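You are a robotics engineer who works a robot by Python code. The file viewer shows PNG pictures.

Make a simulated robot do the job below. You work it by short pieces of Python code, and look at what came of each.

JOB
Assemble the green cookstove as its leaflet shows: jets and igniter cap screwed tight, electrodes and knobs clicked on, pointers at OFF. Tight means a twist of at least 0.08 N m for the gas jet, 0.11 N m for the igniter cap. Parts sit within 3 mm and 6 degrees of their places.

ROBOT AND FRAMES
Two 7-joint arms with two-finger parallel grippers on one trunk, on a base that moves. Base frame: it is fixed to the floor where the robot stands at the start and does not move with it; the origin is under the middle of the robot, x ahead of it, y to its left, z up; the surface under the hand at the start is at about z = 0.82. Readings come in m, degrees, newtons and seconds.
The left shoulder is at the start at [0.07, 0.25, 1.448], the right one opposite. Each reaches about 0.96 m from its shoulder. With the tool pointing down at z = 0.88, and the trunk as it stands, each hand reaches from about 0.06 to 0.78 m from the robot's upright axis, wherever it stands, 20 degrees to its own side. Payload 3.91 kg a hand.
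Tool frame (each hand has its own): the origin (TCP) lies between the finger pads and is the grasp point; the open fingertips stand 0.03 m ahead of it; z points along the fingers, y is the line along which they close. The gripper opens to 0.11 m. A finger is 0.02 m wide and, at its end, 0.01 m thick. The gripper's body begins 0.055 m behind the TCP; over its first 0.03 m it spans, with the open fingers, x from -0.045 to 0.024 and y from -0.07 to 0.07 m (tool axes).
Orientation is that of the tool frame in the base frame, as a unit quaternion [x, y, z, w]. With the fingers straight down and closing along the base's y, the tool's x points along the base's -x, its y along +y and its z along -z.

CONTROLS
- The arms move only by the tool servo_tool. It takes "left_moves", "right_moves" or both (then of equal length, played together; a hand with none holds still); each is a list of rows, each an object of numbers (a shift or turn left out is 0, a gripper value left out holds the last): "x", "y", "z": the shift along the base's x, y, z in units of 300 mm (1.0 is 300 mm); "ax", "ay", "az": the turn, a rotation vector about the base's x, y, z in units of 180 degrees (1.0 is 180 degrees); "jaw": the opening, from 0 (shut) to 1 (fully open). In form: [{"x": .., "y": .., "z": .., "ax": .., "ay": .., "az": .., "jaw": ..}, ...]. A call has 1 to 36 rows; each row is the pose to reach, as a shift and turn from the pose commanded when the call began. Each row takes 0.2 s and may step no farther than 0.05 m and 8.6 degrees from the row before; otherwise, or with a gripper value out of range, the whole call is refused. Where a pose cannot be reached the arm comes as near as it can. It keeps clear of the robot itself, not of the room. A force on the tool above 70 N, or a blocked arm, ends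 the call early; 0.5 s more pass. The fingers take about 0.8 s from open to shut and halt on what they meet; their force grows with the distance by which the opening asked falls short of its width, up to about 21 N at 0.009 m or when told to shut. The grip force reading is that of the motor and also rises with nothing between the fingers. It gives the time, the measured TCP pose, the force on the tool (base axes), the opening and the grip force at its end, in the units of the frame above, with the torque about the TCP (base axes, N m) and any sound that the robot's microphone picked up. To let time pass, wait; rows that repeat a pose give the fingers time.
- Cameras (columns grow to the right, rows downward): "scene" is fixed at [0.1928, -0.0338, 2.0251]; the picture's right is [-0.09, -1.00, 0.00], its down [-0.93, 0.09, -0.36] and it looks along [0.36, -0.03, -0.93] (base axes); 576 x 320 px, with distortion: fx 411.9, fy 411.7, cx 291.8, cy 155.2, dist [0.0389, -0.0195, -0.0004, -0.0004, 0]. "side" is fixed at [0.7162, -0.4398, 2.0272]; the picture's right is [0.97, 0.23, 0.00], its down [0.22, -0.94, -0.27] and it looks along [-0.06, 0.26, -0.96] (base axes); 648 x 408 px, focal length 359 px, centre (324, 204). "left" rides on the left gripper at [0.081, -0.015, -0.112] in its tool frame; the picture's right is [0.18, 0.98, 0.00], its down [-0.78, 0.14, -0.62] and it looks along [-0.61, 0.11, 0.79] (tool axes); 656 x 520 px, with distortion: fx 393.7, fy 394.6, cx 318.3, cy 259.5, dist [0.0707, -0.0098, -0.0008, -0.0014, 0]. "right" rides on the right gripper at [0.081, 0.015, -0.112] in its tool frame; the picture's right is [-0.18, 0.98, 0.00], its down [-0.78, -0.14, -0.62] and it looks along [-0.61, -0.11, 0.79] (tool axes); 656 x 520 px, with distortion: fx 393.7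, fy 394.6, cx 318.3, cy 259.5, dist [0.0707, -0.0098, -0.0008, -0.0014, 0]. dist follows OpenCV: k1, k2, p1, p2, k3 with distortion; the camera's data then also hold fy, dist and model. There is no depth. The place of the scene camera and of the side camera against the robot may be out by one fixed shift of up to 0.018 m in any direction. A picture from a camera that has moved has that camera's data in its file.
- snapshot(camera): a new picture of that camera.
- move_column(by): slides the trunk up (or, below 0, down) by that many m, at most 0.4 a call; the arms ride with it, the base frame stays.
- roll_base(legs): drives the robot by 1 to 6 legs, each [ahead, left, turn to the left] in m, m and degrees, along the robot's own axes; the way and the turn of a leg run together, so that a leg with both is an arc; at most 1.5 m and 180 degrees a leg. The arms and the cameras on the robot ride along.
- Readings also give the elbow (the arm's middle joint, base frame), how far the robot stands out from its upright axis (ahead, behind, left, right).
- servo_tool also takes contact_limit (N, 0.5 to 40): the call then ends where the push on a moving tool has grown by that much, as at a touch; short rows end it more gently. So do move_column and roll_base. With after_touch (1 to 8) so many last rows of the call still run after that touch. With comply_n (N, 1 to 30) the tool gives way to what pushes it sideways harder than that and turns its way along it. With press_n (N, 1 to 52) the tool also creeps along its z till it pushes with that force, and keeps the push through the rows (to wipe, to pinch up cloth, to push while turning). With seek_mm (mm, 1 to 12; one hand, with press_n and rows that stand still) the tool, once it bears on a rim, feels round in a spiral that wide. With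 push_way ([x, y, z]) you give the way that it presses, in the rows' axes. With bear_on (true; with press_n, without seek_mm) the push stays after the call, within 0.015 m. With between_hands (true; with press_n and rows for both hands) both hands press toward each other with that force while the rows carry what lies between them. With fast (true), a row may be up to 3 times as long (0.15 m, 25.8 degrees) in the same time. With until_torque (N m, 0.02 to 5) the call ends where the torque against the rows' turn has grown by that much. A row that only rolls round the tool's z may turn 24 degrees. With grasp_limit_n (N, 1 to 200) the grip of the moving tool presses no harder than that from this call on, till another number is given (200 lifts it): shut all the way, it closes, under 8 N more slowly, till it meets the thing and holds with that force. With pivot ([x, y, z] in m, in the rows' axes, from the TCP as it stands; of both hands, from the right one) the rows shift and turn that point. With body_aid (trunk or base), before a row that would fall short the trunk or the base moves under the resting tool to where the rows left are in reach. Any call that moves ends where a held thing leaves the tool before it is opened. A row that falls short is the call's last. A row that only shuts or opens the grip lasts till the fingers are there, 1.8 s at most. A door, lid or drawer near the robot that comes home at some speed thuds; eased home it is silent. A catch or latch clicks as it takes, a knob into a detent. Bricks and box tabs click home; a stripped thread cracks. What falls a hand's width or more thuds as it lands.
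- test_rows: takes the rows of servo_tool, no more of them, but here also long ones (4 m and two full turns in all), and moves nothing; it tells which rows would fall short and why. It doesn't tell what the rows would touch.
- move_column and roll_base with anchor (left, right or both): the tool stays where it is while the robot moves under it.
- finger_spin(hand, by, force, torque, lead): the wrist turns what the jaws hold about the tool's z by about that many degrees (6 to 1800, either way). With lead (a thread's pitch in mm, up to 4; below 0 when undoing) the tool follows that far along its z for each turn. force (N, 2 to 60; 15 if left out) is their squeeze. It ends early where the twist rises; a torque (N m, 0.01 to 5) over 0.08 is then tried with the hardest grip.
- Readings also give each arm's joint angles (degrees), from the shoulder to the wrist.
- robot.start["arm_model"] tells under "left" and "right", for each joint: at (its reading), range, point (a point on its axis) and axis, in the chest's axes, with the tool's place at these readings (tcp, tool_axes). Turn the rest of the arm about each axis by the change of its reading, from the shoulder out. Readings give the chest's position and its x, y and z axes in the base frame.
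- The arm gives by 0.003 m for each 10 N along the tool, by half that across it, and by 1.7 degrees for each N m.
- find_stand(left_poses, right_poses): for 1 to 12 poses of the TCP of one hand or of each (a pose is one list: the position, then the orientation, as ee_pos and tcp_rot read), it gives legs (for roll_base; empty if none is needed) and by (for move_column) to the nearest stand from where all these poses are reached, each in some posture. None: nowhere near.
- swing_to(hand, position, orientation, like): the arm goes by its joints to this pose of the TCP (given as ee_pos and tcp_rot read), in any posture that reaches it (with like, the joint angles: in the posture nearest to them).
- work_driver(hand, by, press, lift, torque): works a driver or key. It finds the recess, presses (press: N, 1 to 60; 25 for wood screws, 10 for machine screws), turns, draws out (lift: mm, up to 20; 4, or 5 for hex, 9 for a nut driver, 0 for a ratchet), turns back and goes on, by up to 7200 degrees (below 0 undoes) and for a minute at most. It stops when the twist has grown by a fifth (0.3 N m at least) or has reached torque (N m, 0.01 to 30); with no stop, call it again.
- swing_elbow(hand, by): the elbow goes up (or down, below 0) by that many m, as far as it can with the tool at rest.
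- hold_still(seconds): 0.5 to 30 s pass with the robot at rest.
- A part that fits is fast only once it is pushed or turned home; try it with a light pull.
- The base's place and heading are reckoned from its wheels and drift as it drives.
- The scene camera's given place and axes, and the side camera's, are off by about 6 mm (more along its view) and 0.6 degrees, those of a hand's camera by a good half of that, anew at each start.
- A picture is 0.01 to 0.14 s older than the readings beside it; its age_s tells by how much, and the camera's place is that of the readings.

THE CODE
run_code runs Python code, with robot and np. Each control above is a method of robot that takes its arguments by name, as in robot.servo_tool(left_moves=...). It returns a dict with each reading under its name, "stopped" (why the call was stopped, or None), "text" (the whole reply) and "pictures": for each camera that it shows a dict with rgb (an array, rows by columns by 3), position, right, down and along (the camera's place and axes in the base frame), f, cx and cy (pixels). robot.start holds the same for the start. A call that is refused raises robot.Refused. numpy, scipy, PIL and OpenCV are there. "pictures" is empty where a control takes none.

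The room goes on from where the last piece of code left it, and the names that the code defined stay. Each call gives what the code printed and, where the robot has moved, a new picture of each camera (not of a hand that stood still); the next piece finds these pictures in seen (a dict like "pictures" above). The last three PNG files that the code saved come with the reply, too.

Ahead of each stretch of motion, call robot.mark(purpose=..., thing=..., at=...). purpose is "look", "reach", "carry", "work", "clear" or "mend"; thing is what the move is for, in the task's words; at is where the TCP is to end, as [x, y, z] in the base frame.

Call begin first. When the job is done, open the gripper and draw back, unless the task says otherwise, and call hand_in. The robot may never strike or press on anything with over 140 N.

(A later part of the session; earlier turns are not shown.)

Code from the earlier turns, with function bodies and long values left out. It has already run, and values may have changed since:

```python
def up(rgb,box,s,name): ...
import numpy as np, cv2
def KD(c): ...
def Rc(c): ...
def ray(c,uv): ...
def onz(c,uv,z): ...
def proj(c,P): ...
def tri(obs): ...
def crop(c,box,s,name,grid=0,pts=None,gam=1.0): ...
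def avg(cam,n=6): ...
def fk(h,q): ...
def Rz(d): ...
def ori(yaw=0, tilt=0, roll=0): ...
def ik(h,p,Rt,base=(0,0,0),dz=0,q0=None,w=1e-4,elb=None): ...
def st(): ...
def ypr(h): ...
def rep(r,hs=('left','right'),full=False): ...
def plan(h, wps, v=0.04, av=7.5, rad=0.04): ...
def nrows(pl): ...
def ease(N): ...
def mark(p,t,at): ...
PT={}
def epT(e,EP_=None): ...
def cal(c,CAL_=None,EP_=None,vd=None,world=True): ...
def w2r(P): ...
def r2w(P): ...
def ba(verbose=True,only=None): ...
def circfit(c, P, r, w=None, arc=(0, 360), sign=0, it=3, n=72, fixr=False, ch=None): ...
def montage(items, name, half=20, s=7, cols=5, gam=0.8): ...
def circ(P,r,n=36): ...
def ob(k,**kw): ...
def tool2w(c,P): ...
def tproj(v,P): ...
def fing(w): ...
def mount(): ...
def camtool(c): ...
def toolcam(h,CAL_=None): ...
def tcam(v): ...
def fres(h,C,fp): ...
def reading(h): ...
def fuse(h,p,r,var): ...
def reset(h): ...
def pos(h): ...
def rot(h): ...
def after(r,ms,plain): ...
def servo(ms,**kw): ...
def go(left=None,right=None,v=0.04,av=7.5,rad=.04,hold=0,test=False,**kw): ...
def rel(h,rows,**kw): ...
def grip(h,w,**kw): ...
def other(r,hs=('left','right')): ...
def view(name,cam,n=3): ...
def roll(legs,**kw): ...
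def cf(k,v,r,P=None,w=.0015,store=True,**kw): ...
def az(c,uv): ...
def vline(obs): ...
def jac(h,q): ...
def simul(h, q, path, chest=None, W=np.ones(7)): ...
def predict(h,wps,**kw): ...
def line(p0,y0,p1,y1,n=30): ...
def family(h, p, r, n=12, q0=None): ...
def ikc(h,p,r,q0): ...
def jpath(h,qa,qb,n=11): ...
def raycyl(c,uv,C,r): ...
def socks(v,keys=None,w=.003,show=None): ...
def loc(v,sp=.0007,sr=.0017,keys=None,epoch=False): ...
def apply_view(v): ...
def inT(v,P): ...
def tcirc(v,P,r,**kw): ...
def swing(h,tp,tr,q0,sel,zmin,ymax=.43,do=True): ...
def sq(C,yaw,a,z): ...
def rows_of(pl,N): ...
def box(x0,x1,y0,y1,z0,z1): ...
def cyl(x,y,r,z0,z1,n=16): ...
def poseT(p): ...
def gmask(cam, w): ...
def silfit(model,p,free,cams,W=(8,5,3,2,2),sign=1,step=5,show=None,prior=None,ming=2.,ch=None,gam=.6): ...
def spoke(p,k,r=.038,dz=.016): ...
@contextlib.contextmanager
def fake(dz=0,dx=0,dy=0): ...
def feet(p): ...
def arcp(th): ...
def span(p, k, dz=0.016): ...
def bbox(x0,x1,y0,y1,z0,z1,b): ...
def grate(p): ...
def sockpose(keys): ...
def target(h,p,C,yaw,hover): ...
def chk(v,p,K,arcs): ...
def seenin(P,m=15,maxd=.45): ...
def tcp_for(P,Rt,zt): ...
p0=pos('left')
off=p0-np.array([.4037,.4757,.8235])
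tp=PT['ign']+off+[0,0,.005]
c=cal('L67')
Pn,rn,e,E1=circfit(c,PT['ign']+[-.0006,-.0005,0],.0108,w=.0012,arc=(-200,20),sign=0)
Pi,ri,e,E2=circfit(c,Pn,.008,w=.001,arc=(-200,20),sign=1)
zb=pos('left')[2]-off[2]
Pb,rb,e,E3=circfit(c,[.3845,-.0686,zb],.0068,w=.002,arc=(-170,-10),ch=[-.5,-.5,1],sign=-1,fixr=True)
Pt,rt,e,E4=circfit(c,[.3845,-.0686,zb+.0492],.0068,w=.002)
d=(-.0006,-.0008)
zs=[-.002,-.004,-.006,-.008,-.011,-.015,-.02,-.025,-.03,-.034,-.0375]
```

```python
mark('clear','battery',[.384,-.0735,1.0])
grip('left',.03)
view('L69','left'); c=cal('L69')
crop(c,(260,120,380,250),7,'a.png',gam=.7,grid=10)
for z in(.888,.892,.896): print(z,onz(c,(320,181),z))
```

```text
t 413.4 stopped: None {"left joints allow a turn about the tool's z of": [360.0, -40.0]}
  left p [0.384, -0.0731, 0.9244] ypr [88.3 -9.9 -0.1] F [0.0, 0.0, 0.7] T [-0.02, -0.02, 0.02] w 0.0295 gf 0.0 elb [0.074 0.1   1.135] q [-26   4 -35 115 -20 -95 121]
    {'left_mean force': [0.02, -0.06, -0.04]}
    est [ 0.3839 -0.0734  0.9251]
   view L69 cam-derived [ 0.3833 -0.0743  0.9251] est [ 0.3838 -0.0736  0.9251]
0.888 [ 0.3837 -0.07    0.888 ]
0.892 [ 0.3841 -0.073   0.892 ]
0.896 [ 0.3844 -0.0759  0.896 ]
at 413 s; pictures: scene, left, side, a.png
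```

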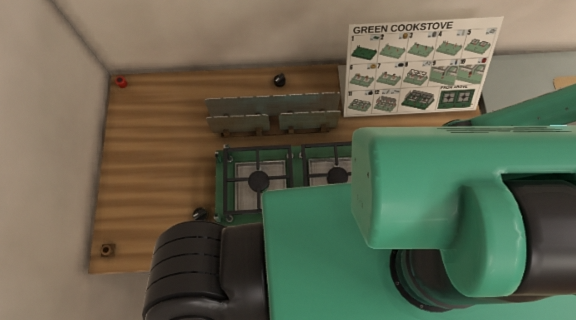

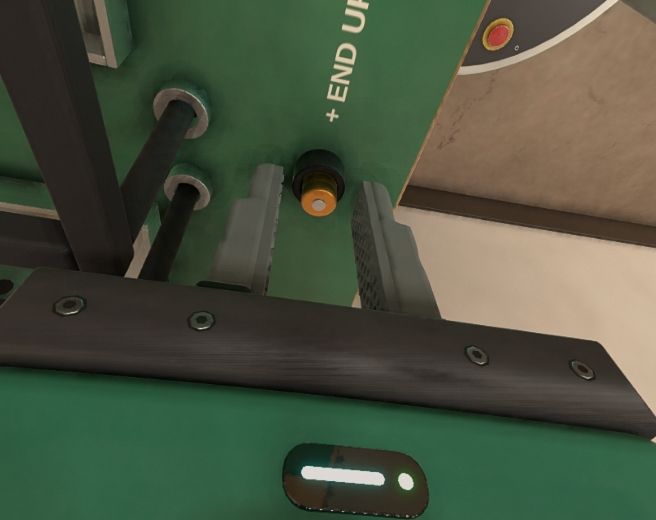

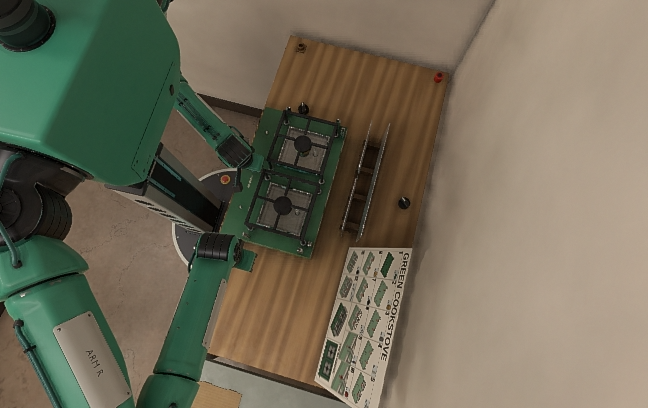

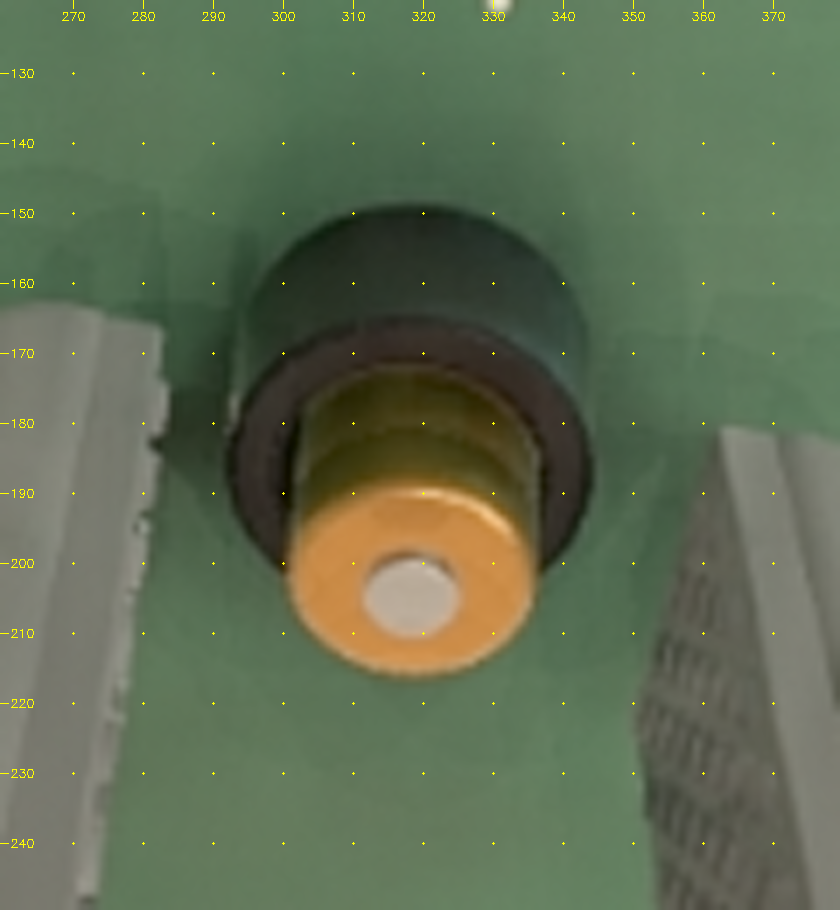

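```python
for z in(.900,.902,.904): print(z,onz(c,(318.3,204.5),z))
print(circfit(c,PT['ign'],.0107,w=.0012,arc=(-210,30))[:3])
C=PT['capTop']
for v in('L45','L44'):
    cc=cal(v)
    for z in(.845,.847): print(v,z,circfit(cc,[C[0],C[1],z],.0145,w=.003,ch=[1,-1,0],arc=(-90,90),sign=-1)[:3])
    print(v,'base',circfit(cc,[C[0],C[1],.8195],.0145,w=.003,ch=[1,-1.5,0],arc=(110,250),sign=-1)[:3])
crop(cal('L45'),(240,180,480,340),5,'a.png',grid=20)
crop(cal('L44'),(200,0,656,340),3,'b.png',grid=20)
```

```text
0.9 [ 0.3837 -0.0675  0.9   ]
0.902 [ 0.3839 -0.0692  0.902 ]
0.904 [ 0.3841 -0.0709  0.904 ]
(array([ 0.3844, -0.0699,  0.892 ]), np.float64(0.010738172001257033), np.float64(4.695725846387555e-05))
L45 0.845 (array([0.9445, 0.4625, 0.845 ]), np.float64(0.014554515660281915), np.float64(5.5135435168390465e-05))
L45 0.847 (array([0.9429, 0.4621, 0.847 ]), np.float64(0.01443194682753826), np.float64(6.257464240846857e-05))
L45 base (array([0.944 , 0.4625, 0.8195]), np.float64(0.014278200106940874), np.float64(8.194268326158164e-05))
L44 0.845 (array([0.9439, 0.4629, 0.845 ]), np.float64(0.014825503976366538), np.float64(6.542610209542363e-05))
L44 0.847 (array([0.9429, 0.4627, 0.847 ]), np.float64(0.014752292611329737), np.float64(6.531014146617282e-05))
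L44 base (array([0.9439, 0.463 , 0.8195]), np.float64(0.014287525077188846), np.float64(9.13906814113e-05))
at 413 s; pictures: a.png, b.png
```

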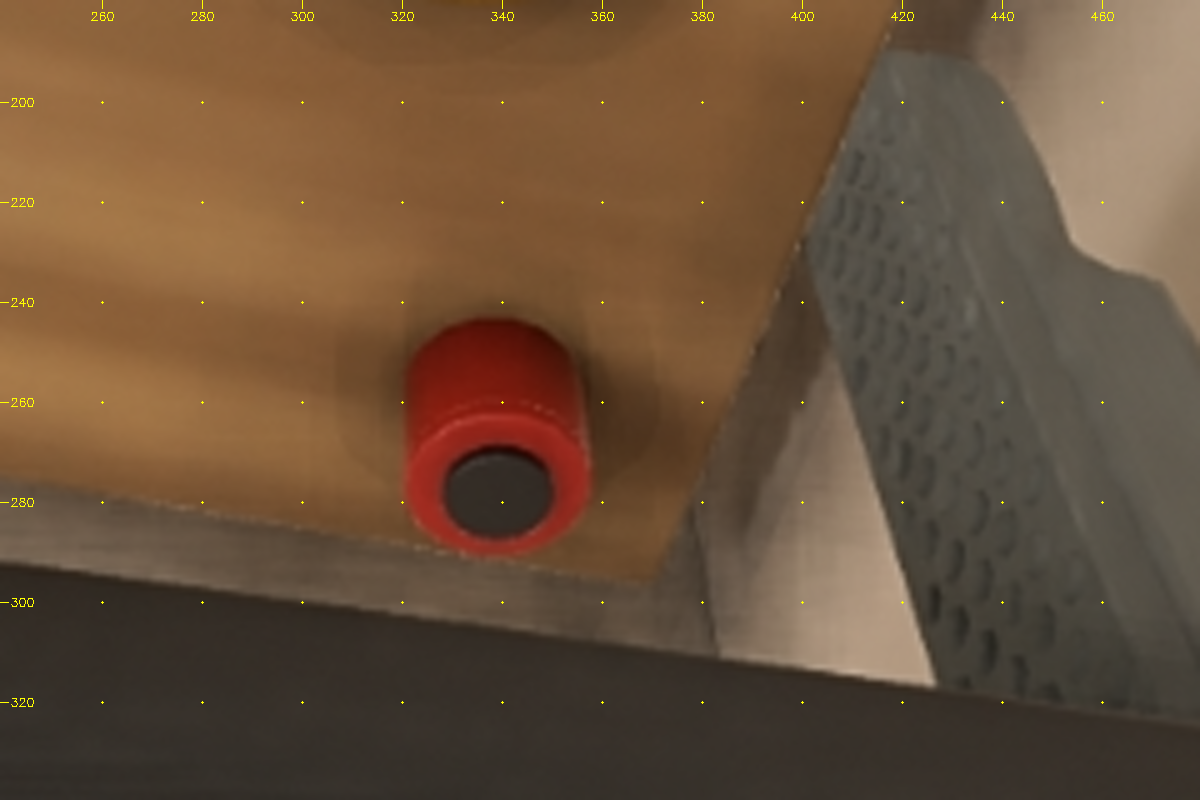

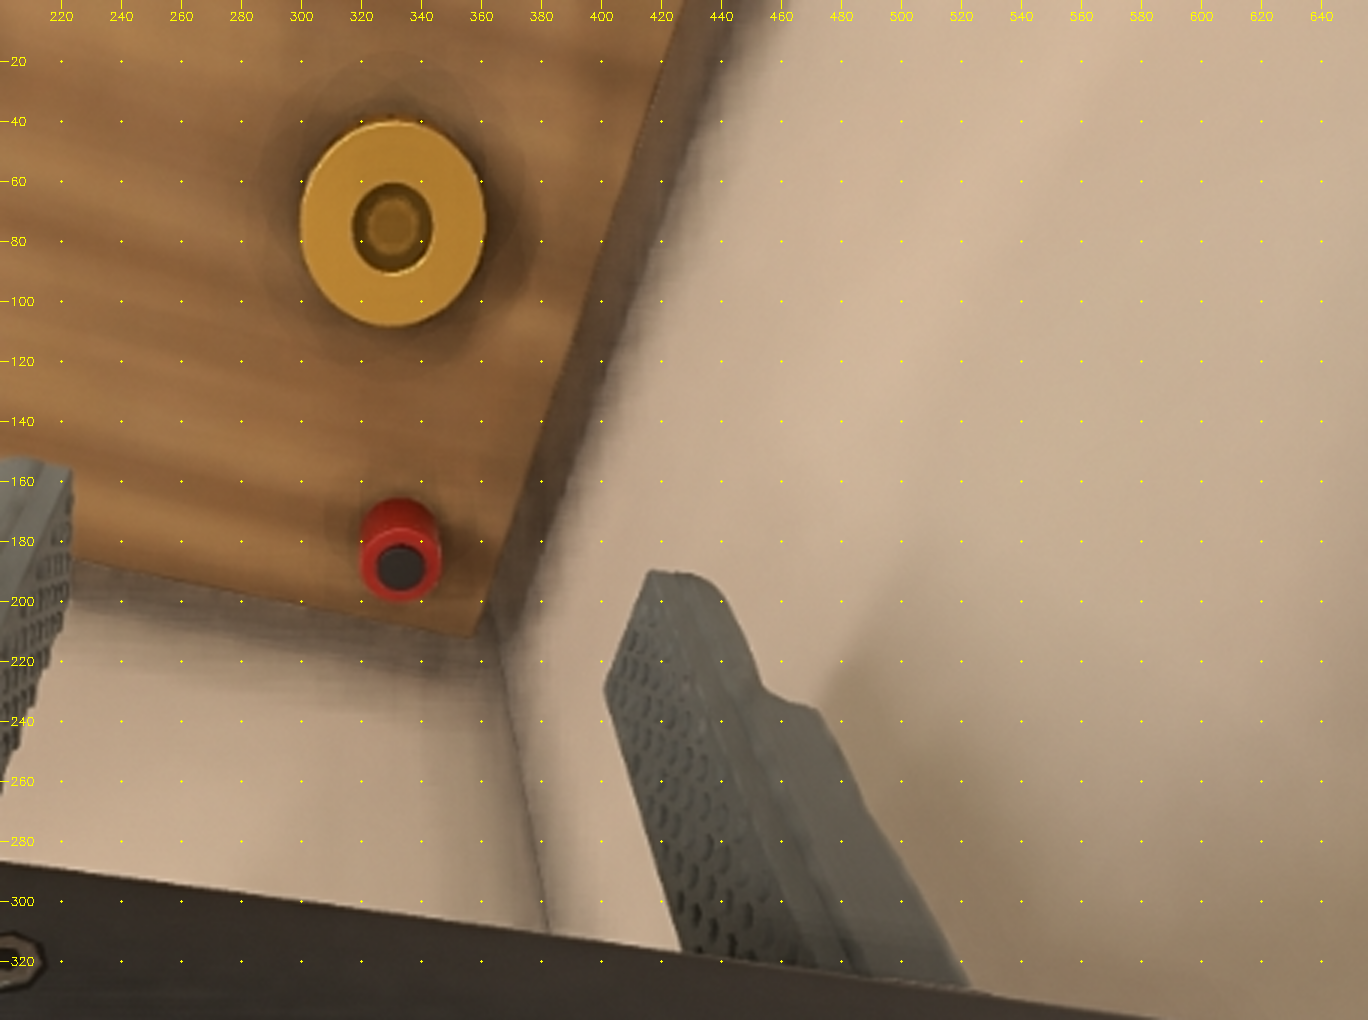

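```python
print(onz(cal('L45'),(369,296),.8195),onz(cal('L44'),(357,212),.8195),onz(cal('L44'),(427,0),.8195),onz(cal('L44'),(225,186),.8195))
CAP=np.array([.9438,.4626,.846])
def hull(w,hw=.07):
    P=[box(-.01,.01,-w/2-.012,w/2+.012,.012,.03),box(-.012,.012,-w/2-.02,w/2+.02,-.055,.012),box(-.045,.024,-hw,hw,-.085,-.055),box(.05,.11,-.045,.015,-.145,-.095)]
    P+=[circ([0,0,z],.06,24) for z in(-.1,-.25)]
    return np.vstack(P)
for yaw in(30,40,45,50):
  for tilt in(30,35,40,45):
    Rt=ori(yaw,tilt); g=tcp_for(CAP-[0,0,.011],Rt,.019); Hh=Rt.apply(hull(.046))+g; Wp=g-Rt.apply([0,0,.19])
    print(yaw,tilt,np.round(g,3),'max x %.3f y %.3f min z %.4f'%(Hh[:,0].max(),Hh[:,1].max(),Hh[:,2].min()),'reach %.3f'%np.linalg.norm(Wp-[.242,.08,1.345]))
```

```text
[0.9829 0.5001 0.8195] [0.9832 0.5015 0.8195] [0.7691 0.5095 0.8195] [0.9774 0.3436 0.8195]
30 30 [0.936 0.458 0.851] max x 0.981 y 0.524 min z 0.8205 reach 0.769
30 35 [0.934 0.457 0.851] max x 0.974 y 0.520 min z 0.8203 reach 0.759
30 40 [0.933 0.456 0.85 ] max x 0.974 y 0.517 min z 0.8201 reach 0.751
30 45 [0.932 0.456 0.848] max x 0.974 y 0.513 min z 0.8202 reach 0.745
40 30 [0.937 0.456 0.851] max x 0.990 y 0.517 min z 0.8205 reach 0.771
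40 35 [0.935 0.456 0.851] max x 0.985 y 0.513 min z 0.8203 reach 0.762
40 40 [0.934 0.455 0.85 ] max x 0.979 y 0.508 min z 0.8201 reach 0.754
40 45 [0.934 0.454 0.848] max x 0.978 y 0.503 min z 0.8202 reach 0.749
45 30 [0.937 0.456 0.851] max x 0.995 y 0.513 min z 0.8205 reach 0.773
45 35 [0.936 0.455 0.851] max x 0.989 y 0.508 min z 0.8203 reach 0.764
45 40 [0.935 0.454 0.85 ] max x 0.984 y 0.503 min z 0.8201 reach 0.757
45 45 [0.934 0.453 0.848] max x 0.979 y 0.498 min z 0.8202 reach 0.752
50 30 [0.938 0.455 0.851] max x 0.999 y 0.509 min z 0.8205 reach 0.776
50 35 [0.937 0.454 0.851] max x 0.994 y 0.503 min z 0.8203 reach 0.768
50 40 [0.936 0.453 0.85 ] max x 0.989 y 0.498 min z 0.8201 reach 0.761
50 45 [0.935 0.452 0.848] max x 0.984 y 0.496 min z 0.8202 reach 0.756
at 413 s; pictures: none, as the robot has not moved
```

```python
Rc_=ori(45,40); gc=tcp_for(CAP-[0,0,.008],Rc_,.02); print(gc)
p0=pos('left')
wl=[(p0+[0,0,.05],None,None),([.40,.05,1.04],ori(80,12),None),([.72,.30,1.04],ori(50,30),.048)]
wr=[([.49,-.42,1.13],ori(44),None),([.50,-.45,1.17],ori(0),None)]
o=predict('left',wl); o=predict('right',wr); print(o[:,3].max())
mark('reach','igniter cap',gc)
go(left=wl,right=wr,v=.04,rad=.04)
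r=robot.move_column(by=-.17,anchor='left'); other(r); print(r['chest position'])
back=Rc_.apply([0,0,-1])
w2=[(gc+back*.09,Rc_,None),(gc+back*.035,None,None)]
o=predict('left',w2+[(gc,None,None)]); go(left=w2+[(gc,None,None)],test=True)
```

```text
[0.9347 0.4535 0.8533]
pred q [  8.  38. -15.  98.  11. -84.  67.] elbow [0.301 0.32  1.183] max y 0.320 min z 1.130 err 0.0000
pred q [  79.   70. -108.  140. -115.   75. -106.] elbow [ 0.387 -0.788  1.461] max y -0.716 min z 1.416 err 0.0000
140.3840254862761
t 417.9 stopped: None {"left joints allow a turn about the tool's z of": [280.0, -150.0], "right joints allow a turn about the tool's z of": [280.0, -70.0]}
  left p [0.7199, 0.3021, 1.0412] ypr [ 50.1 -30.1   0. ] F [1.0, 0.1, -0.5] T [0.03, 0.02, 0.01] w 0.0476 gf 0.1 elb [0.298 0.32  1.18 ] q [  8  37 -14  99  11 -84  66]
  right p [0.5016, -0.4485, 1.1696] ypr [-0.1 -0.1  0. ] F [-0.5, 0.0, -0.5] T [0.01, -0.01, -0.02] w 0.0399 gf 0.0 elb [ 0.388 -0.787  1.459] q [  78   71 -107  141 -116   76 -105]
    est [0.7199 0.302  1.0411]
    est [ 0.5013 -0.4488  1.1697]
t 420.9 stopped: None 
  left p [0.7197, 0.302, 1.0417] ypr [ 50.1 -30.1   0. ] F [0.4, -1.1, 1.3] T [0.04, 0.01, 0.01] w 0.0476 gf 0.0 elb [0.342 0.354 1.049] q [  18   43   -9  113   21 -106   63]
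  right p [0.5007, -0.4487, 1.0003] ypr [ 0.  -0.1  0. ] F [1.0, -0.1, 0.4] T [0.01, -0.02, 0.01] w 0.0399 gf 0.0 elb [ 0.389 -0.789  1.293] q [  80   71 -109  142 -115   76 -105]
[0.1709, -0.1678, 1.3245]
pred q [ 46.  29. -22.  33.   9. -45.  45.] elbow [0.504 0.27  1.095] max y 0.353 min z 1.051 err 0.0000
10 every row is in reach
at 421 s; pictures: scene, right, left, side
```

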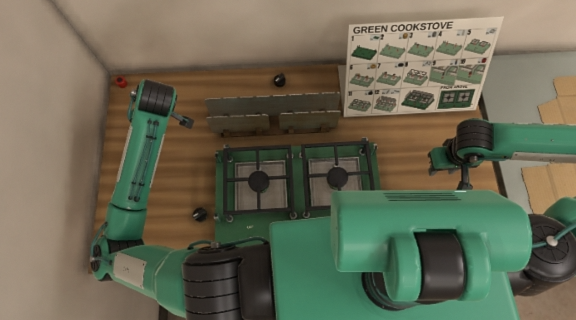

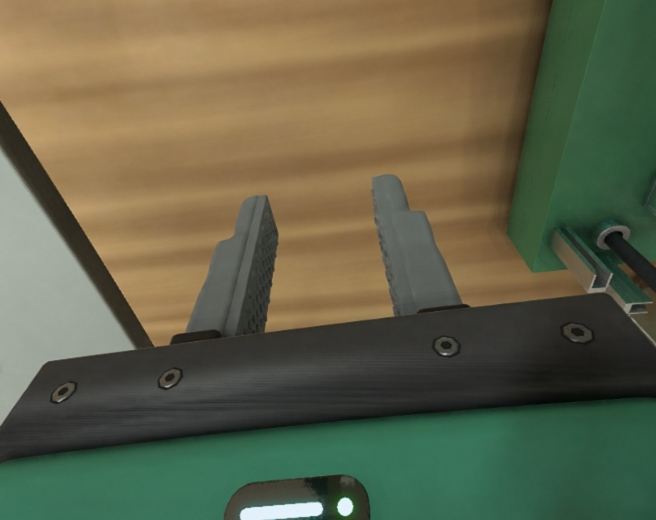

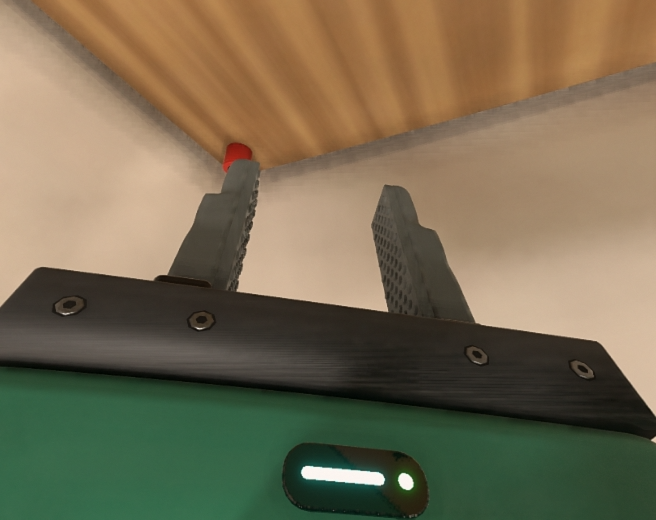

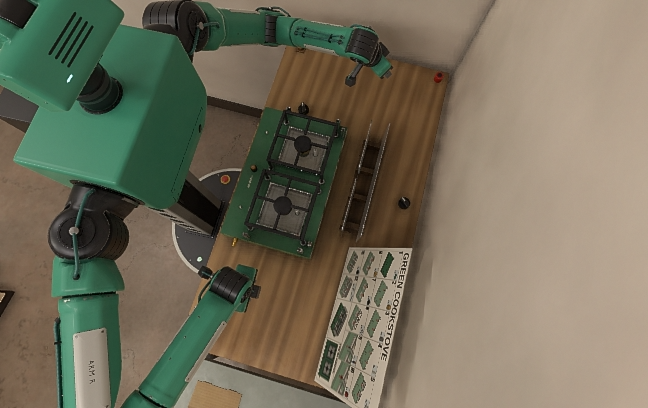

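```python
view('R20','right')
go(left=w2,v=.035,rad=.03)
view('L70','left'); c=cal('L70')
Pb,rb,e,E=circfit(c,[CAP[0],CAP[1],.8195],.0144,w=.003,ch=[1,-1.5,0],arc=(150,300),sign=-1); print(Pb,rb,e)
crop(c,(220,60,440,260),4,'a.png',pts=np.vstack([E,proj(c,circ(CAP,.0144))]))
```

```text
view R20 cam-derived [ 0.5013 -0.4499  1.0006] est [ 0.501  -0.4493  1.0005]
t 423.4 stopped: None {"left joints allow a turn about the tool's z of": [250.0, -180.0]}
  left p [0.9188, 0.436, 0.879] ypr [ 44.8 -39.8   0.1] F [-0.3, -0.2, -0.3] T [-0.02, 0.0, 0.0] w 0.0476 gf 0.1 elb [0.466 0.292 1.071] q [ 39  32 -20  50   9 -55  47]
    est [0.9188 0.4363 0.8792]
   view L70 cam-derived [0.9194 0.4356 0.8788] est [0.9191 0.436  0.879 ]
[0.9437 0.4626 0.8195] 0.014454258955734276 0.00011645816090826659
at 423 s; pictures: scene, left, side, a.png
```

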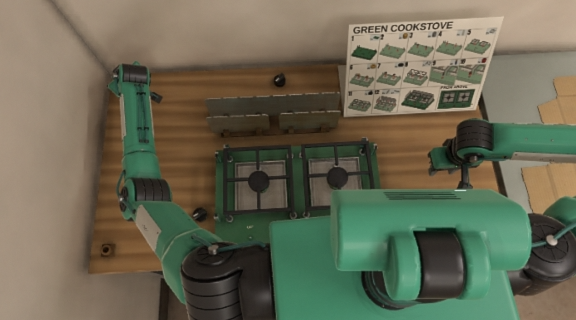

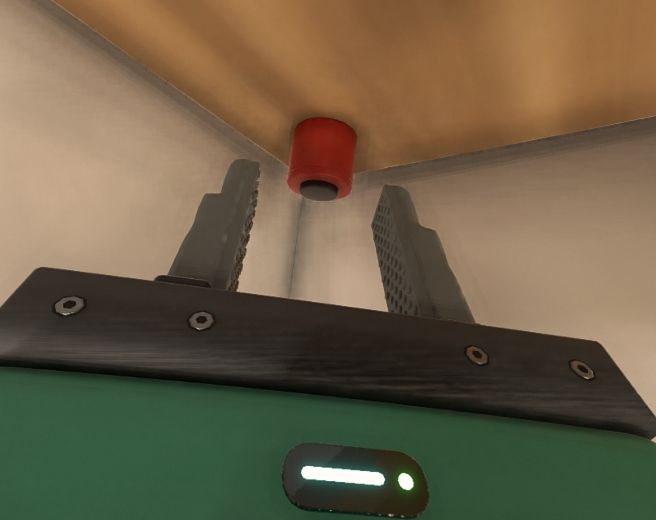

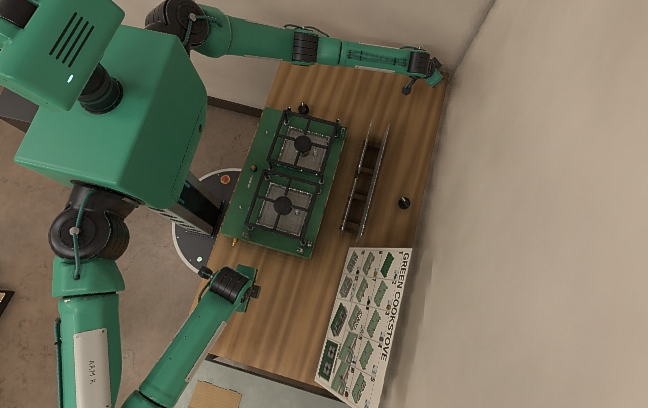

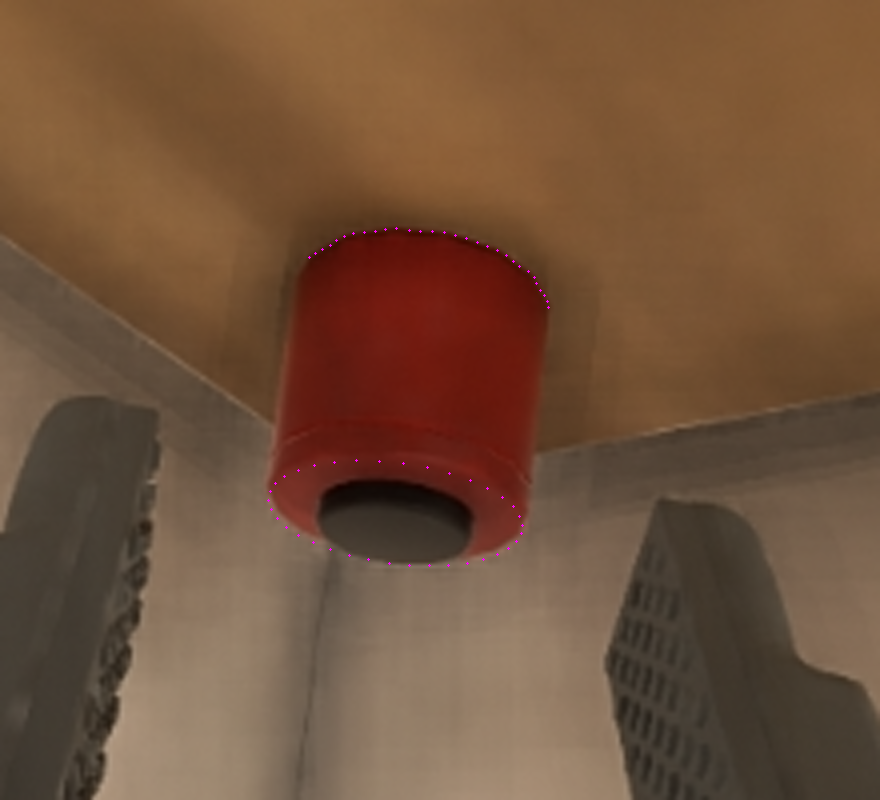

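```python
r=go(left=[(gc,None,None)],v=.008,contact_limit=6)
assert r['stopped'] is None
grip('left',0)
p0=pos('left'); sh=np.array([-.125,-.10,0])
mark('carry','igniter cap',p0+sh)
go(left=[(p0+[-.004,-.004,.014],None,None),(p0+sh+[.004,.004,.014],None,None),(p0+sh+[0,0,.003],None,None)],v=.03,rad=.012)
r=rel('left',[(0,0,-.0015),(0,0,-.003),(0,0,-.0045)],contact_limit=3)
view('L71','left'); c=cal('L71')
Pb,rb,e,E=circfit(c,np.r_[(CAP+sh)[:2],.8195],.0144,w=.003,ch=[1,-1.5,0],arc=(170,280),sign=-1,fixr=True); print(Pb,rb,e)
crop(c,(220,100,440,300),4,'a.png',pts=np.vstack([E,proj(c,circ(Pb+[0,0,.0265],.0144))]))
```

```text
t 425.6 stopped: None {"left joints allow a turn about the tool's z of": [240.0, -150.0]}
  left p [0.9344, 0.4545, 0.8537] ypr [ 44.8 -39.8   0.1] F [0.0, 0.1, 0.6] T [-0.01, -0.01, 0.02] w 0.0476 gf 0.1 elb [0.497 0.274 1.09 ] q [ 45  29 -20  35   8 -47  45]
    est [0.9346 0.4539 0.8535]
t 426.8 stopped: None {"left joints allow a turn about the tool's z of": [240.0, -150.0]}
  left p [0.9349, 0.4549, 0.8535] ypr [ 44.8 -39.8   0.1] F [0.2, 0.7, -0.8] T [0.04, -0.05, -0.01] w 0.0288 gf 20.8 elb [0.496 0.273 1.085] q [ 45  29 -20  36   8 -47  44]
    {'left_mean force': [-0.25, -0.01, -0.16]}
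    est [0.9347 0.4542 0.8535]
t 428.9 stopped: None {"left joints allow a turn about the tool's z of": [300.0, -170.0]}
  left p [0.8094, 0.3553, 0.8572] ypr [ 44.8 -39.8   0.2] F [0.5, 0.5, 0.2] T [0.0, -0.01, 0.03] w 0.0288 gf 21.2 elb [0.354 0.313 1.018] q [ 18  36 -18  82   5 -68  60]
    est [0.8095 0.3548 0.8569]
t 429.9 stopped: None {"left joints allow a turn about the tool's z of": [300.0, -170.0]}
  left p [0.8084, 0.3547, 0.8539] ypr [ 44.7 -39.8   0.2] F [0.6, 0.9, 2.3] T [0.03, -0.01, 0.02] w 0.0288 gf 21.0 elb [0.352 0.309 1.019] q [ 18  36 -18  81   4 -67  61]
    est [0.8091 0.3548 0.853 ]
   view L71 cam-derived [0.8079 0.3543 0.8542] est [0.8088 0.3547 0.8533]
[0.8175 0.3631 0.8195] 0.0144 8.235529832236865e-05
at 430 s; pictures: scene, left, side, a.png
```

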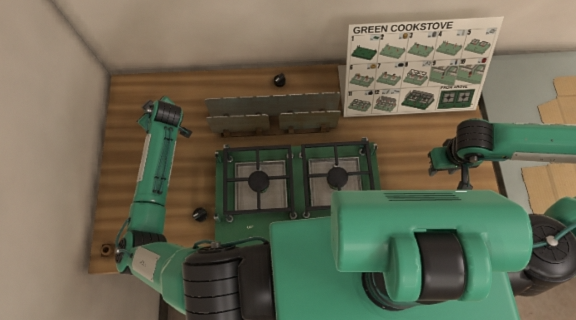

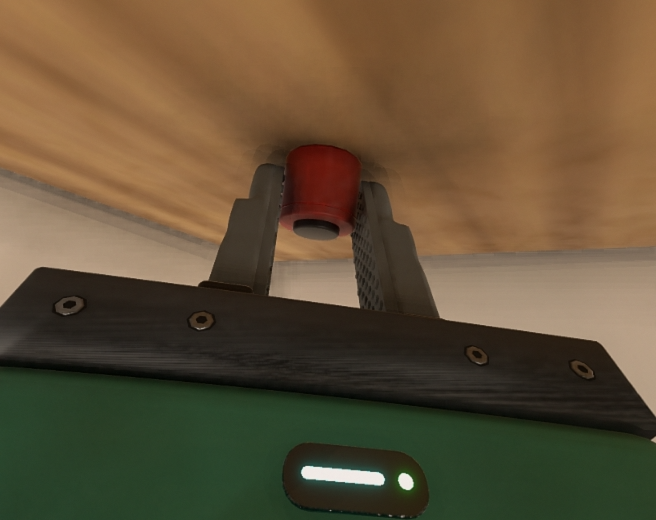

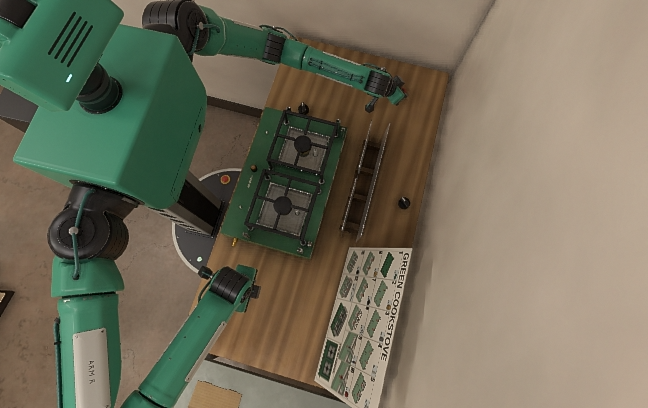

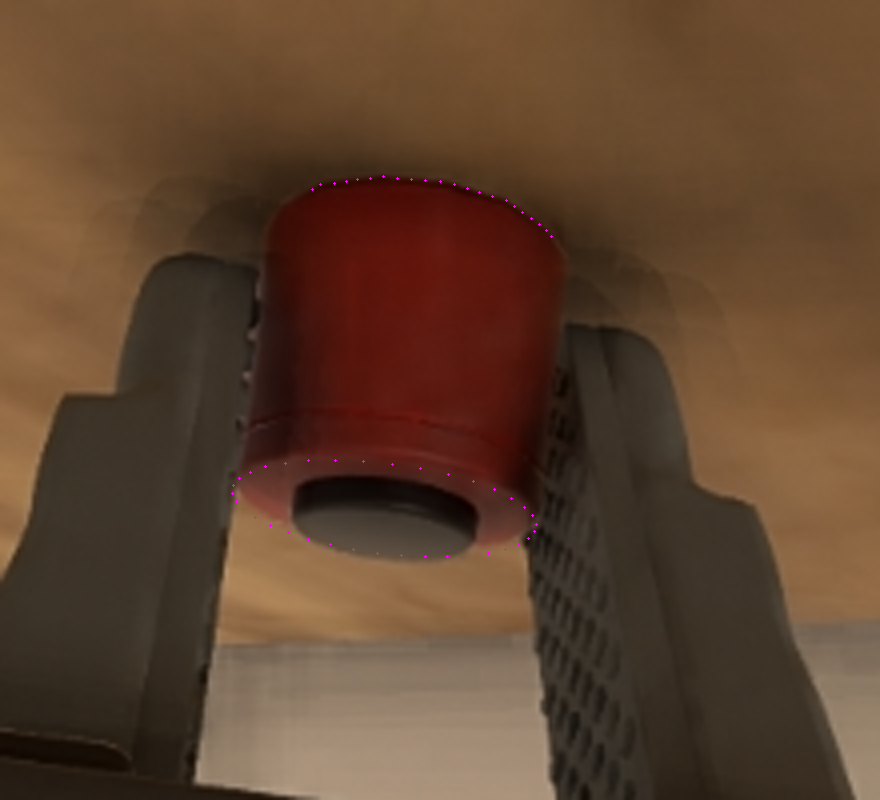

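```python
mark('reach','igniter cap',[Pb[0],Pb[1],.861])
grip('left',.044)
gu=np.array([Pb[0],Pb[1],.861])
go(left=[(tcp_for([Pb[0],Pb[1],.840],ori(45,20),.02),ori(45,20),None),(gu,ori(45),None)],av=7.5,rad=.001,hold=1)
view('L72','left'); c=cal('L72')
Pt,rt,e,E=circfit(c,[Pb[0],Pb[1],.8455],.0144,w=.002,ch=[1,-1,0],arc=(-45,135),sign=-1); print(Pt,rt,e,inT('L72',Pt))
Pb2,rb,e,E2=circfit(c,Pb,.0144,w=.002,ch=[1,-1.5,0],arc=(160,290),sign=-1,fixr=True); print(Pb2,rb,e,inT('L72',Pb2))
crop(c,(220,100,440,300),4,'a.png',pts=np.vstack([E,E2]))
```

```text
t 430.5 stopped: None {"left joints allow a turn about the tool's z of": [300.0, -170.0]}
  left p [0.8081, 0.3542, 0.8517] ypr [ 44.7 -39.8   0.2] F [1.4, 0.5, -0.9] T [-0.02, -0.03, -0.01] w 0.0439 gf 0.0 elb [0.353 0.312 1.018] q [ 17  36 -18  81   4 -67  61]
    {'left_mean force': [-0.07, 0.23, 0.92]}
    est [0.8086 0.3546 0.853 ]
t 432.9 stopped: None {"left joints allow a turn about the tool's z of": [220.0, -170.0]}
  left p [0.8175, 0.3626, 0.8597] ypr [45.1 -0.  -0.1] F [-0.8, 0.0, 0.0] T [0.0, 0.02, -0.02] w 0.0439 gf 0.1 elb [0.447 0.303 1.066] q [ 36  34 -15  56  36 -90  37]
    est [0.8175 0.3629 0.8604]
   view L72 cam-derived [0.818  0.3641 0.8602] est [0.8176 0.3633 0.8604]
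[0.8168 0.3628 0.8455] 0.01452900493436815 4.3501041536551585e-05 [0.0009 0.0003 0.0149]
[0.8167 0.3629 0.8195] 0.0144 7.779261281956086e-05 [0.0009 0.0005 0.0409]
at 433 s; pictures: scene, left, side, a.png
```

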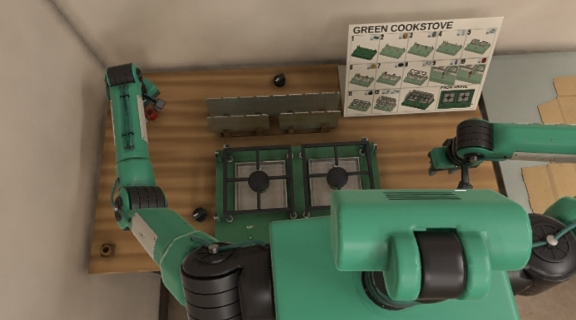

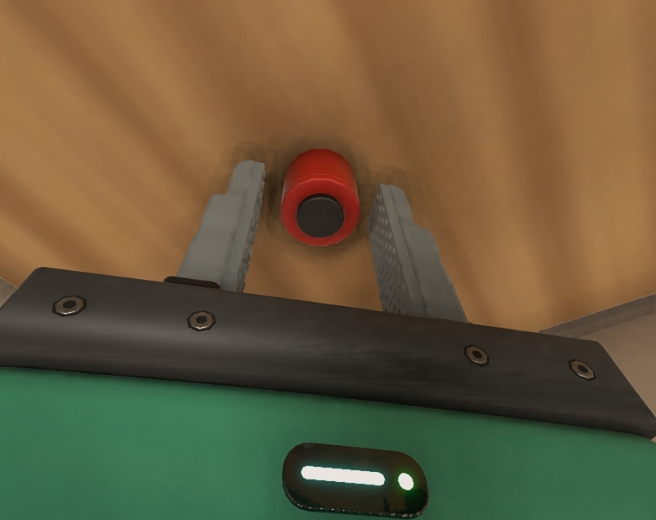

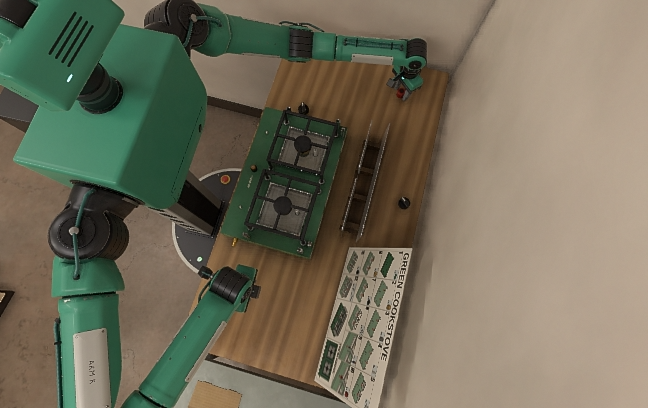

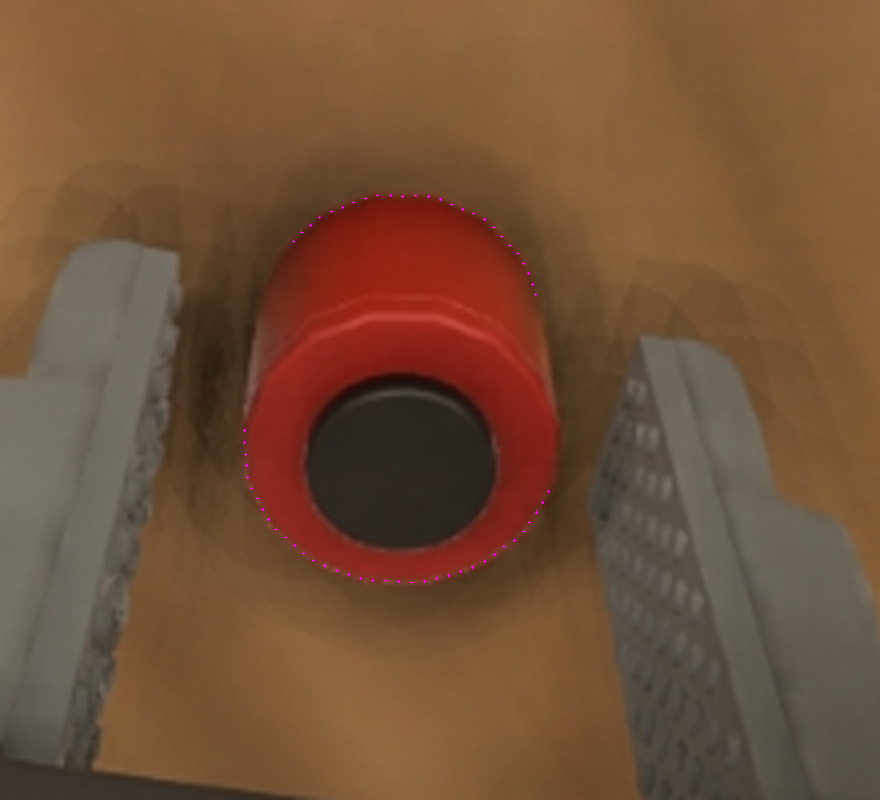

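```python
rel('left',[(-.0006,-.0006,0,0,.036)])
grip('left',0)
view('L73','left'); c=cal('L73')
Pt,rt,e,E=circfit(c,[Pb[0],Pb[1],.8455],.0145,w=.002,ch=[1,-1,0],arc=(-10,100),sign=-1,fixr=True); print(Pt,rt,e,inT('L73',Pt))
p0=pos('left'); N=PT['ign']; tz=.9045+.041+.003
wl=[(p0+[0,0,.08],None,None),([.55,.28,1.02],ori(65),None),([.39,.12,1.0],ori(88),None),([N[0],N[1],.97],None,None),([N[0],N[1],tz],None,None)]
o=predict('left',wl); print(np.round(o[::4],2)); go(left=wl+[([N[0],N[1],.922],None,None)],test=True)
```

```text
t 433.5 stopped: None {"left joints allow a turn about the tool's z of": [220.0, -170.0]}
  left p [0.8173, 0.3642, 0.8603] ypr [45.1 -0.  -0.1] F [-0.5, 0.3, -0.7] T [0.0, -0.01, 0.0] w 0.036 gf 0.1 elb [0.447 0.303 1.066] q [ 36  34 -15  56  36 -90  37]
    est [0.8171 0.363  0.8604]
t 434.1 stopped: None {"left joints allow a turn about the tool's z of": [220.0, -170.0]}
  left p [0.8173, 0.3644, 0.8601] ypr [45.1 -0.  -0.1] F [-0.2, 1.1, 0.4] T [0.04, 0.02, -0.04] w 0.0288 gf 20.4 elb [0.453 0.301 1.068] q [ 36  34 -15  56  36 -90  37]
    {'left_mean force': [0.07, 0.05, -0.09]}
    est [0.8171 0.3633 0.8603]
   view L73 cam-derived [0.8168 0.3632 0.8589] est [0.8171 0.3633 0.8601]
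[0.8171 0.3632 0.8455] 0.0145 4.121072274076987e-05 [ 0.0001 -0.      0.0146]
pred q [  12.   31.  -67.  142.   26. -115.  168.] elbow [0.32  0.275 0.985] max y 0.387 min z 0.985 err 0.0674
[[  36.44   33.71  -15.16   55.07   35.94  -89.63   37.16    0.45    0.3     1.07    0.  ]
 [  36.93   35.36  -14.39   60.2    36.88  -94.8    38.74    0.45    0.31    1.08    0.  ]
 [  35.47   37.32  -12.78   67.58   38.33 -100.22   41.68    0.44    0.32    1.08    0.  ]
 [  13.97   41.8     0.83  101.16   44.27 -112.86   63.18    0.33    0.35    1.04    0.  ]
 [  -7.87   48.84   11.53  127.32   56.19 -114.21   88.85    0.22    0.39    1.07    0.  ]
 [ -18.23   46.25    8.37  143.72   52.54 -114.08  112.82    0.17    0.37    1.06    0.  ]
 [ -16.15   36.86  -10.77  144.     34.69 -114.08  126.99    0.17    0.32    1.01    0.07]
 [   8.15   37.84  -52.27  144.     32.41 -114.08  158.76    0.3     0.32    1.01    0.05]
 [  12.31   33.53  -65.18  143.96   27.82 -114.47  167.7     0.32    0.29    0.99    0.03]
 [  11.95   32.64  -65.82  143.75   26.84 -115.    167.96    0.32    0.28    0.99    0.02]]
23 left hand would fall short: row 14, 15, 16, 17, 18, 19, 20, 21, 22, 23 (row 14: joint 4 at its end (1 is at the shoulder); short by 0.024 m and 2.0 degrees; another posture of the arm reaches the last pose; with body_aid the robot looks for a place from which the rows are in reach)
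at 434 s; pictures: scene, left, side
```

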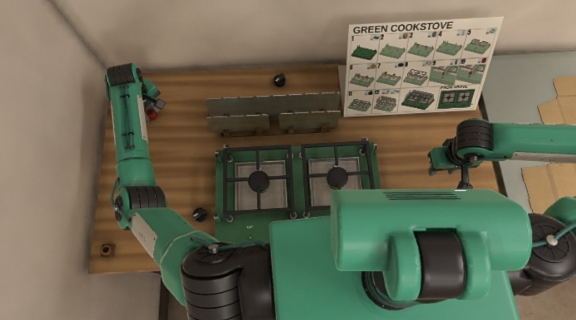

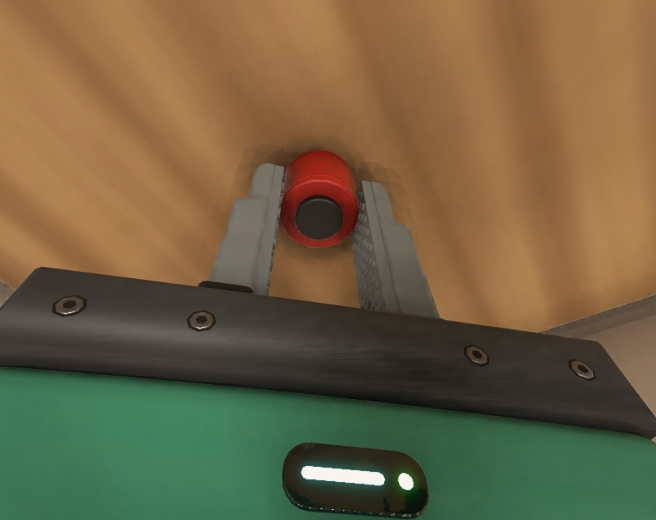

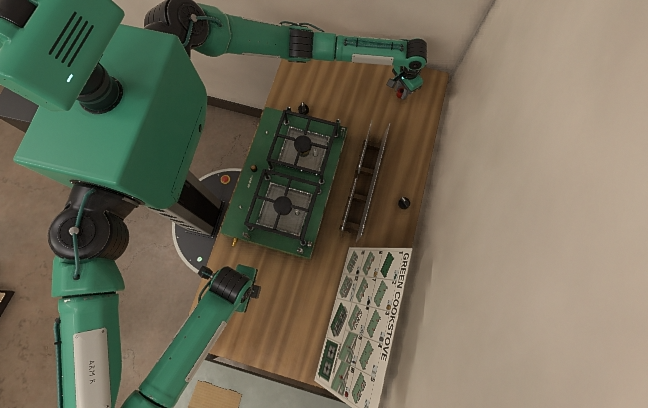

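```python
mark('carry','igniter cap',[N[0],N[1],.925])
r=robot.move_column(by=.16); other(r); print(r['chest position'])
wl=[([.55,.28,1.02],ori(65),None),([.39,.12,1.0],ori(85),None),([N[0],N[1],.975],None,None),([N[0],N[1],tz],None,None)]
o=predict('left',wl); t=go(left=wl+[([N[0],N[1],.922],None,None)],test=True)
assert 'every row' in t
go(left=wl,v=.04,rad=.03,hold=1)
view('L74','left'); c=cal('L74')
crop(c,(250,80,400,270),5,'a.png',pts=proj(c,np.vstack([circ(N,.0107),circ([N[0],N[1],.8805],.0107)])),gam=.7)
```

```text
t 436.7 stopped: None 
  left p [0.8184, 0.3635, 1.0185] ypr [45.2  0.  -0.1] F [-0.2, 0.0, -0.1] T [0.01, 0.02, 0.02] w 0.0288 gf 21.0 elb [0.447 0.302 1.227] q [ 36  34 -16  56  36 -90  38]
  right p [0.5016, -0.4499, 1.1583] ypr [ 0.  -0.1  0. ] F [-0.2, -0.9, 0.2] T [-0.02, 0.04, 0.0] w 0.0399 gf 0.1 elb [ 0.387 -0.79   1.451] q [  79   71 -109  142 -116   75 -105]
[0.1729, -0.1688, 1.4844]
pred q [-30.   5. -30. 123. -10. -95. 112.] elbow [0.057 0.105 1.128] max y 0.335 min z 1.128 err 0.0000
21 every row is in reach
t 441.1 stopped: None {"left joints allow a turn about the tool's z of": [360.0, -30.0]}
  left p [0.3847, -0.0694, 0.9502] ypr [84.9  0.   0.2] F [0.0, 0.6, 0.1] T [0.03, 0.0, 0.0] w 0.0288 gf 21.5 elb [0.057 0.102 1.133] q [-30   4 -30 123 -11 -95 112]
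    est [ 0.3847 -0.0694  0.9501]
   view L74 cam-derived [ 0.3845 -0.0693  0.9495] est [ 0.3846 -0.0694  0.9498]
at 441 s; pictures: scene, right, left, side, a.png
```

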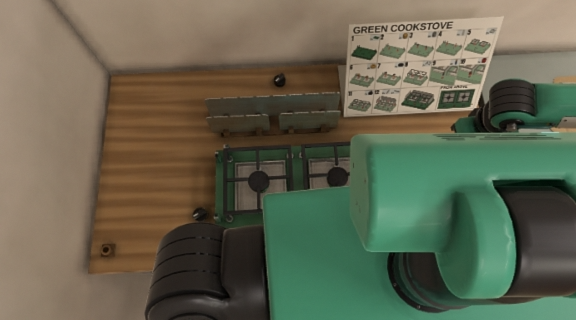

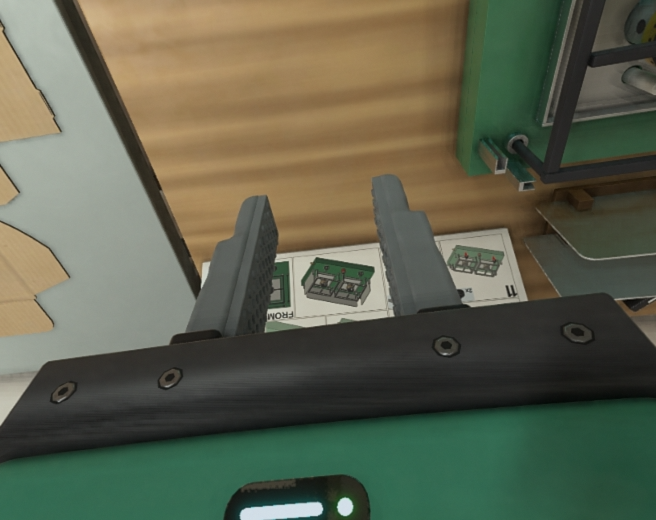

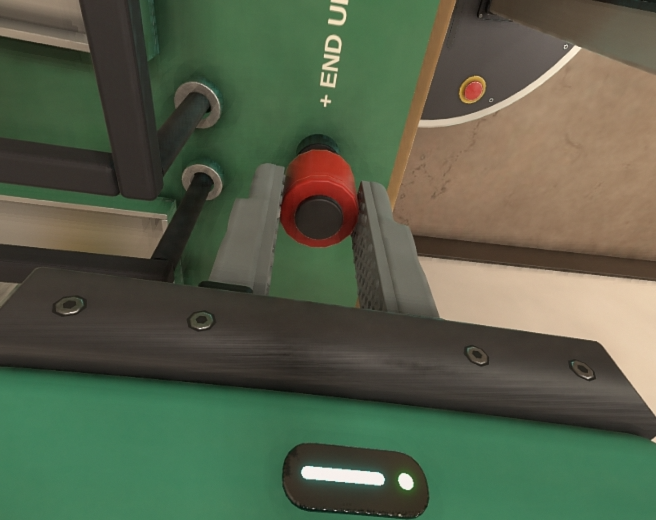

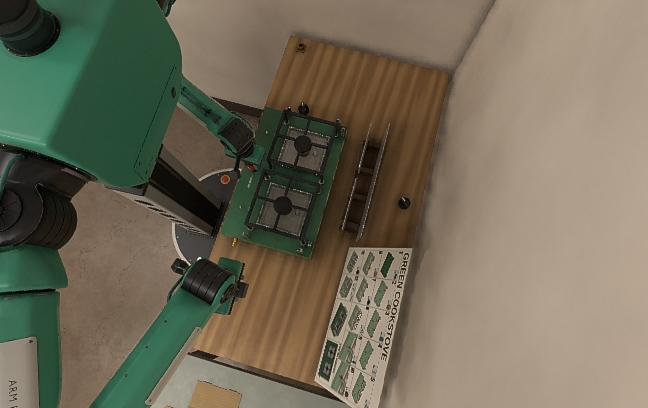

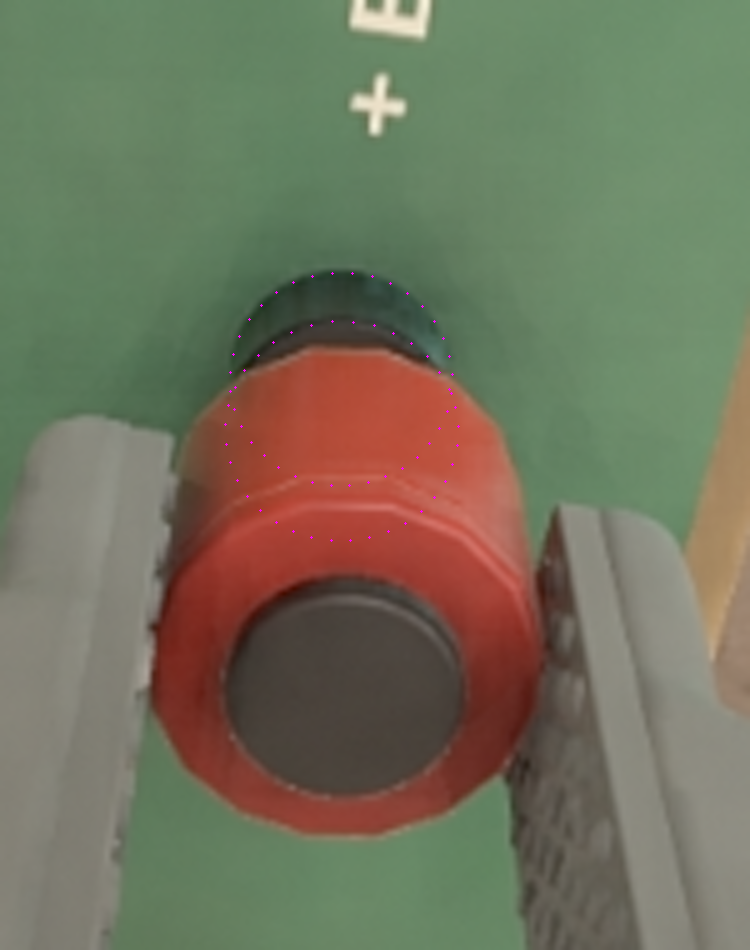

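```python
print(circfit(c,[N[0],N[1],.8805],.0107,w=.0012,arc=(-160,-20),sign=1,fixr=True)[:3])
zs=[-.003,-.007,-.011,-.014]+[-.0155-.0015*i for i in range(9)]
r=rel('left',[(.0002,-.0002,z) for z in zs],contact_limit=3)
view('L75','left')
```

```text
(array([ 0.3846, -0.069 ,  0.8805]), 0.0107, np.float64(3.928206238941294e-05))
t 443.6 stopped: stopped in row 10 (left hand): the force on the tool changed by as much as was asked; the commanded pose now lies on the row's line, as far along as the tool got {"left joints allow a turn about the tool's z of": [360.0, -30.0]}
  left p [0.3833, -0.0696, 0.9316] ypr [84.8 -0.1  0.1] F [-0.8, -0.2, 2.1] T [-0.03, -0.02, 0.0] w 0.0288 gf 21.0 elb [0.055 0.104 1.127] q [-30   4 -29 120 -10 -92 112]
    est [ 0.3833 -0.0696  0.9316]
   view L75 cam-derived [ 0.3838 -0.0706  0.9308] est [ 0.3836 -0.0701  0.9312]
at 444 s; pictures: scene, left, side
```

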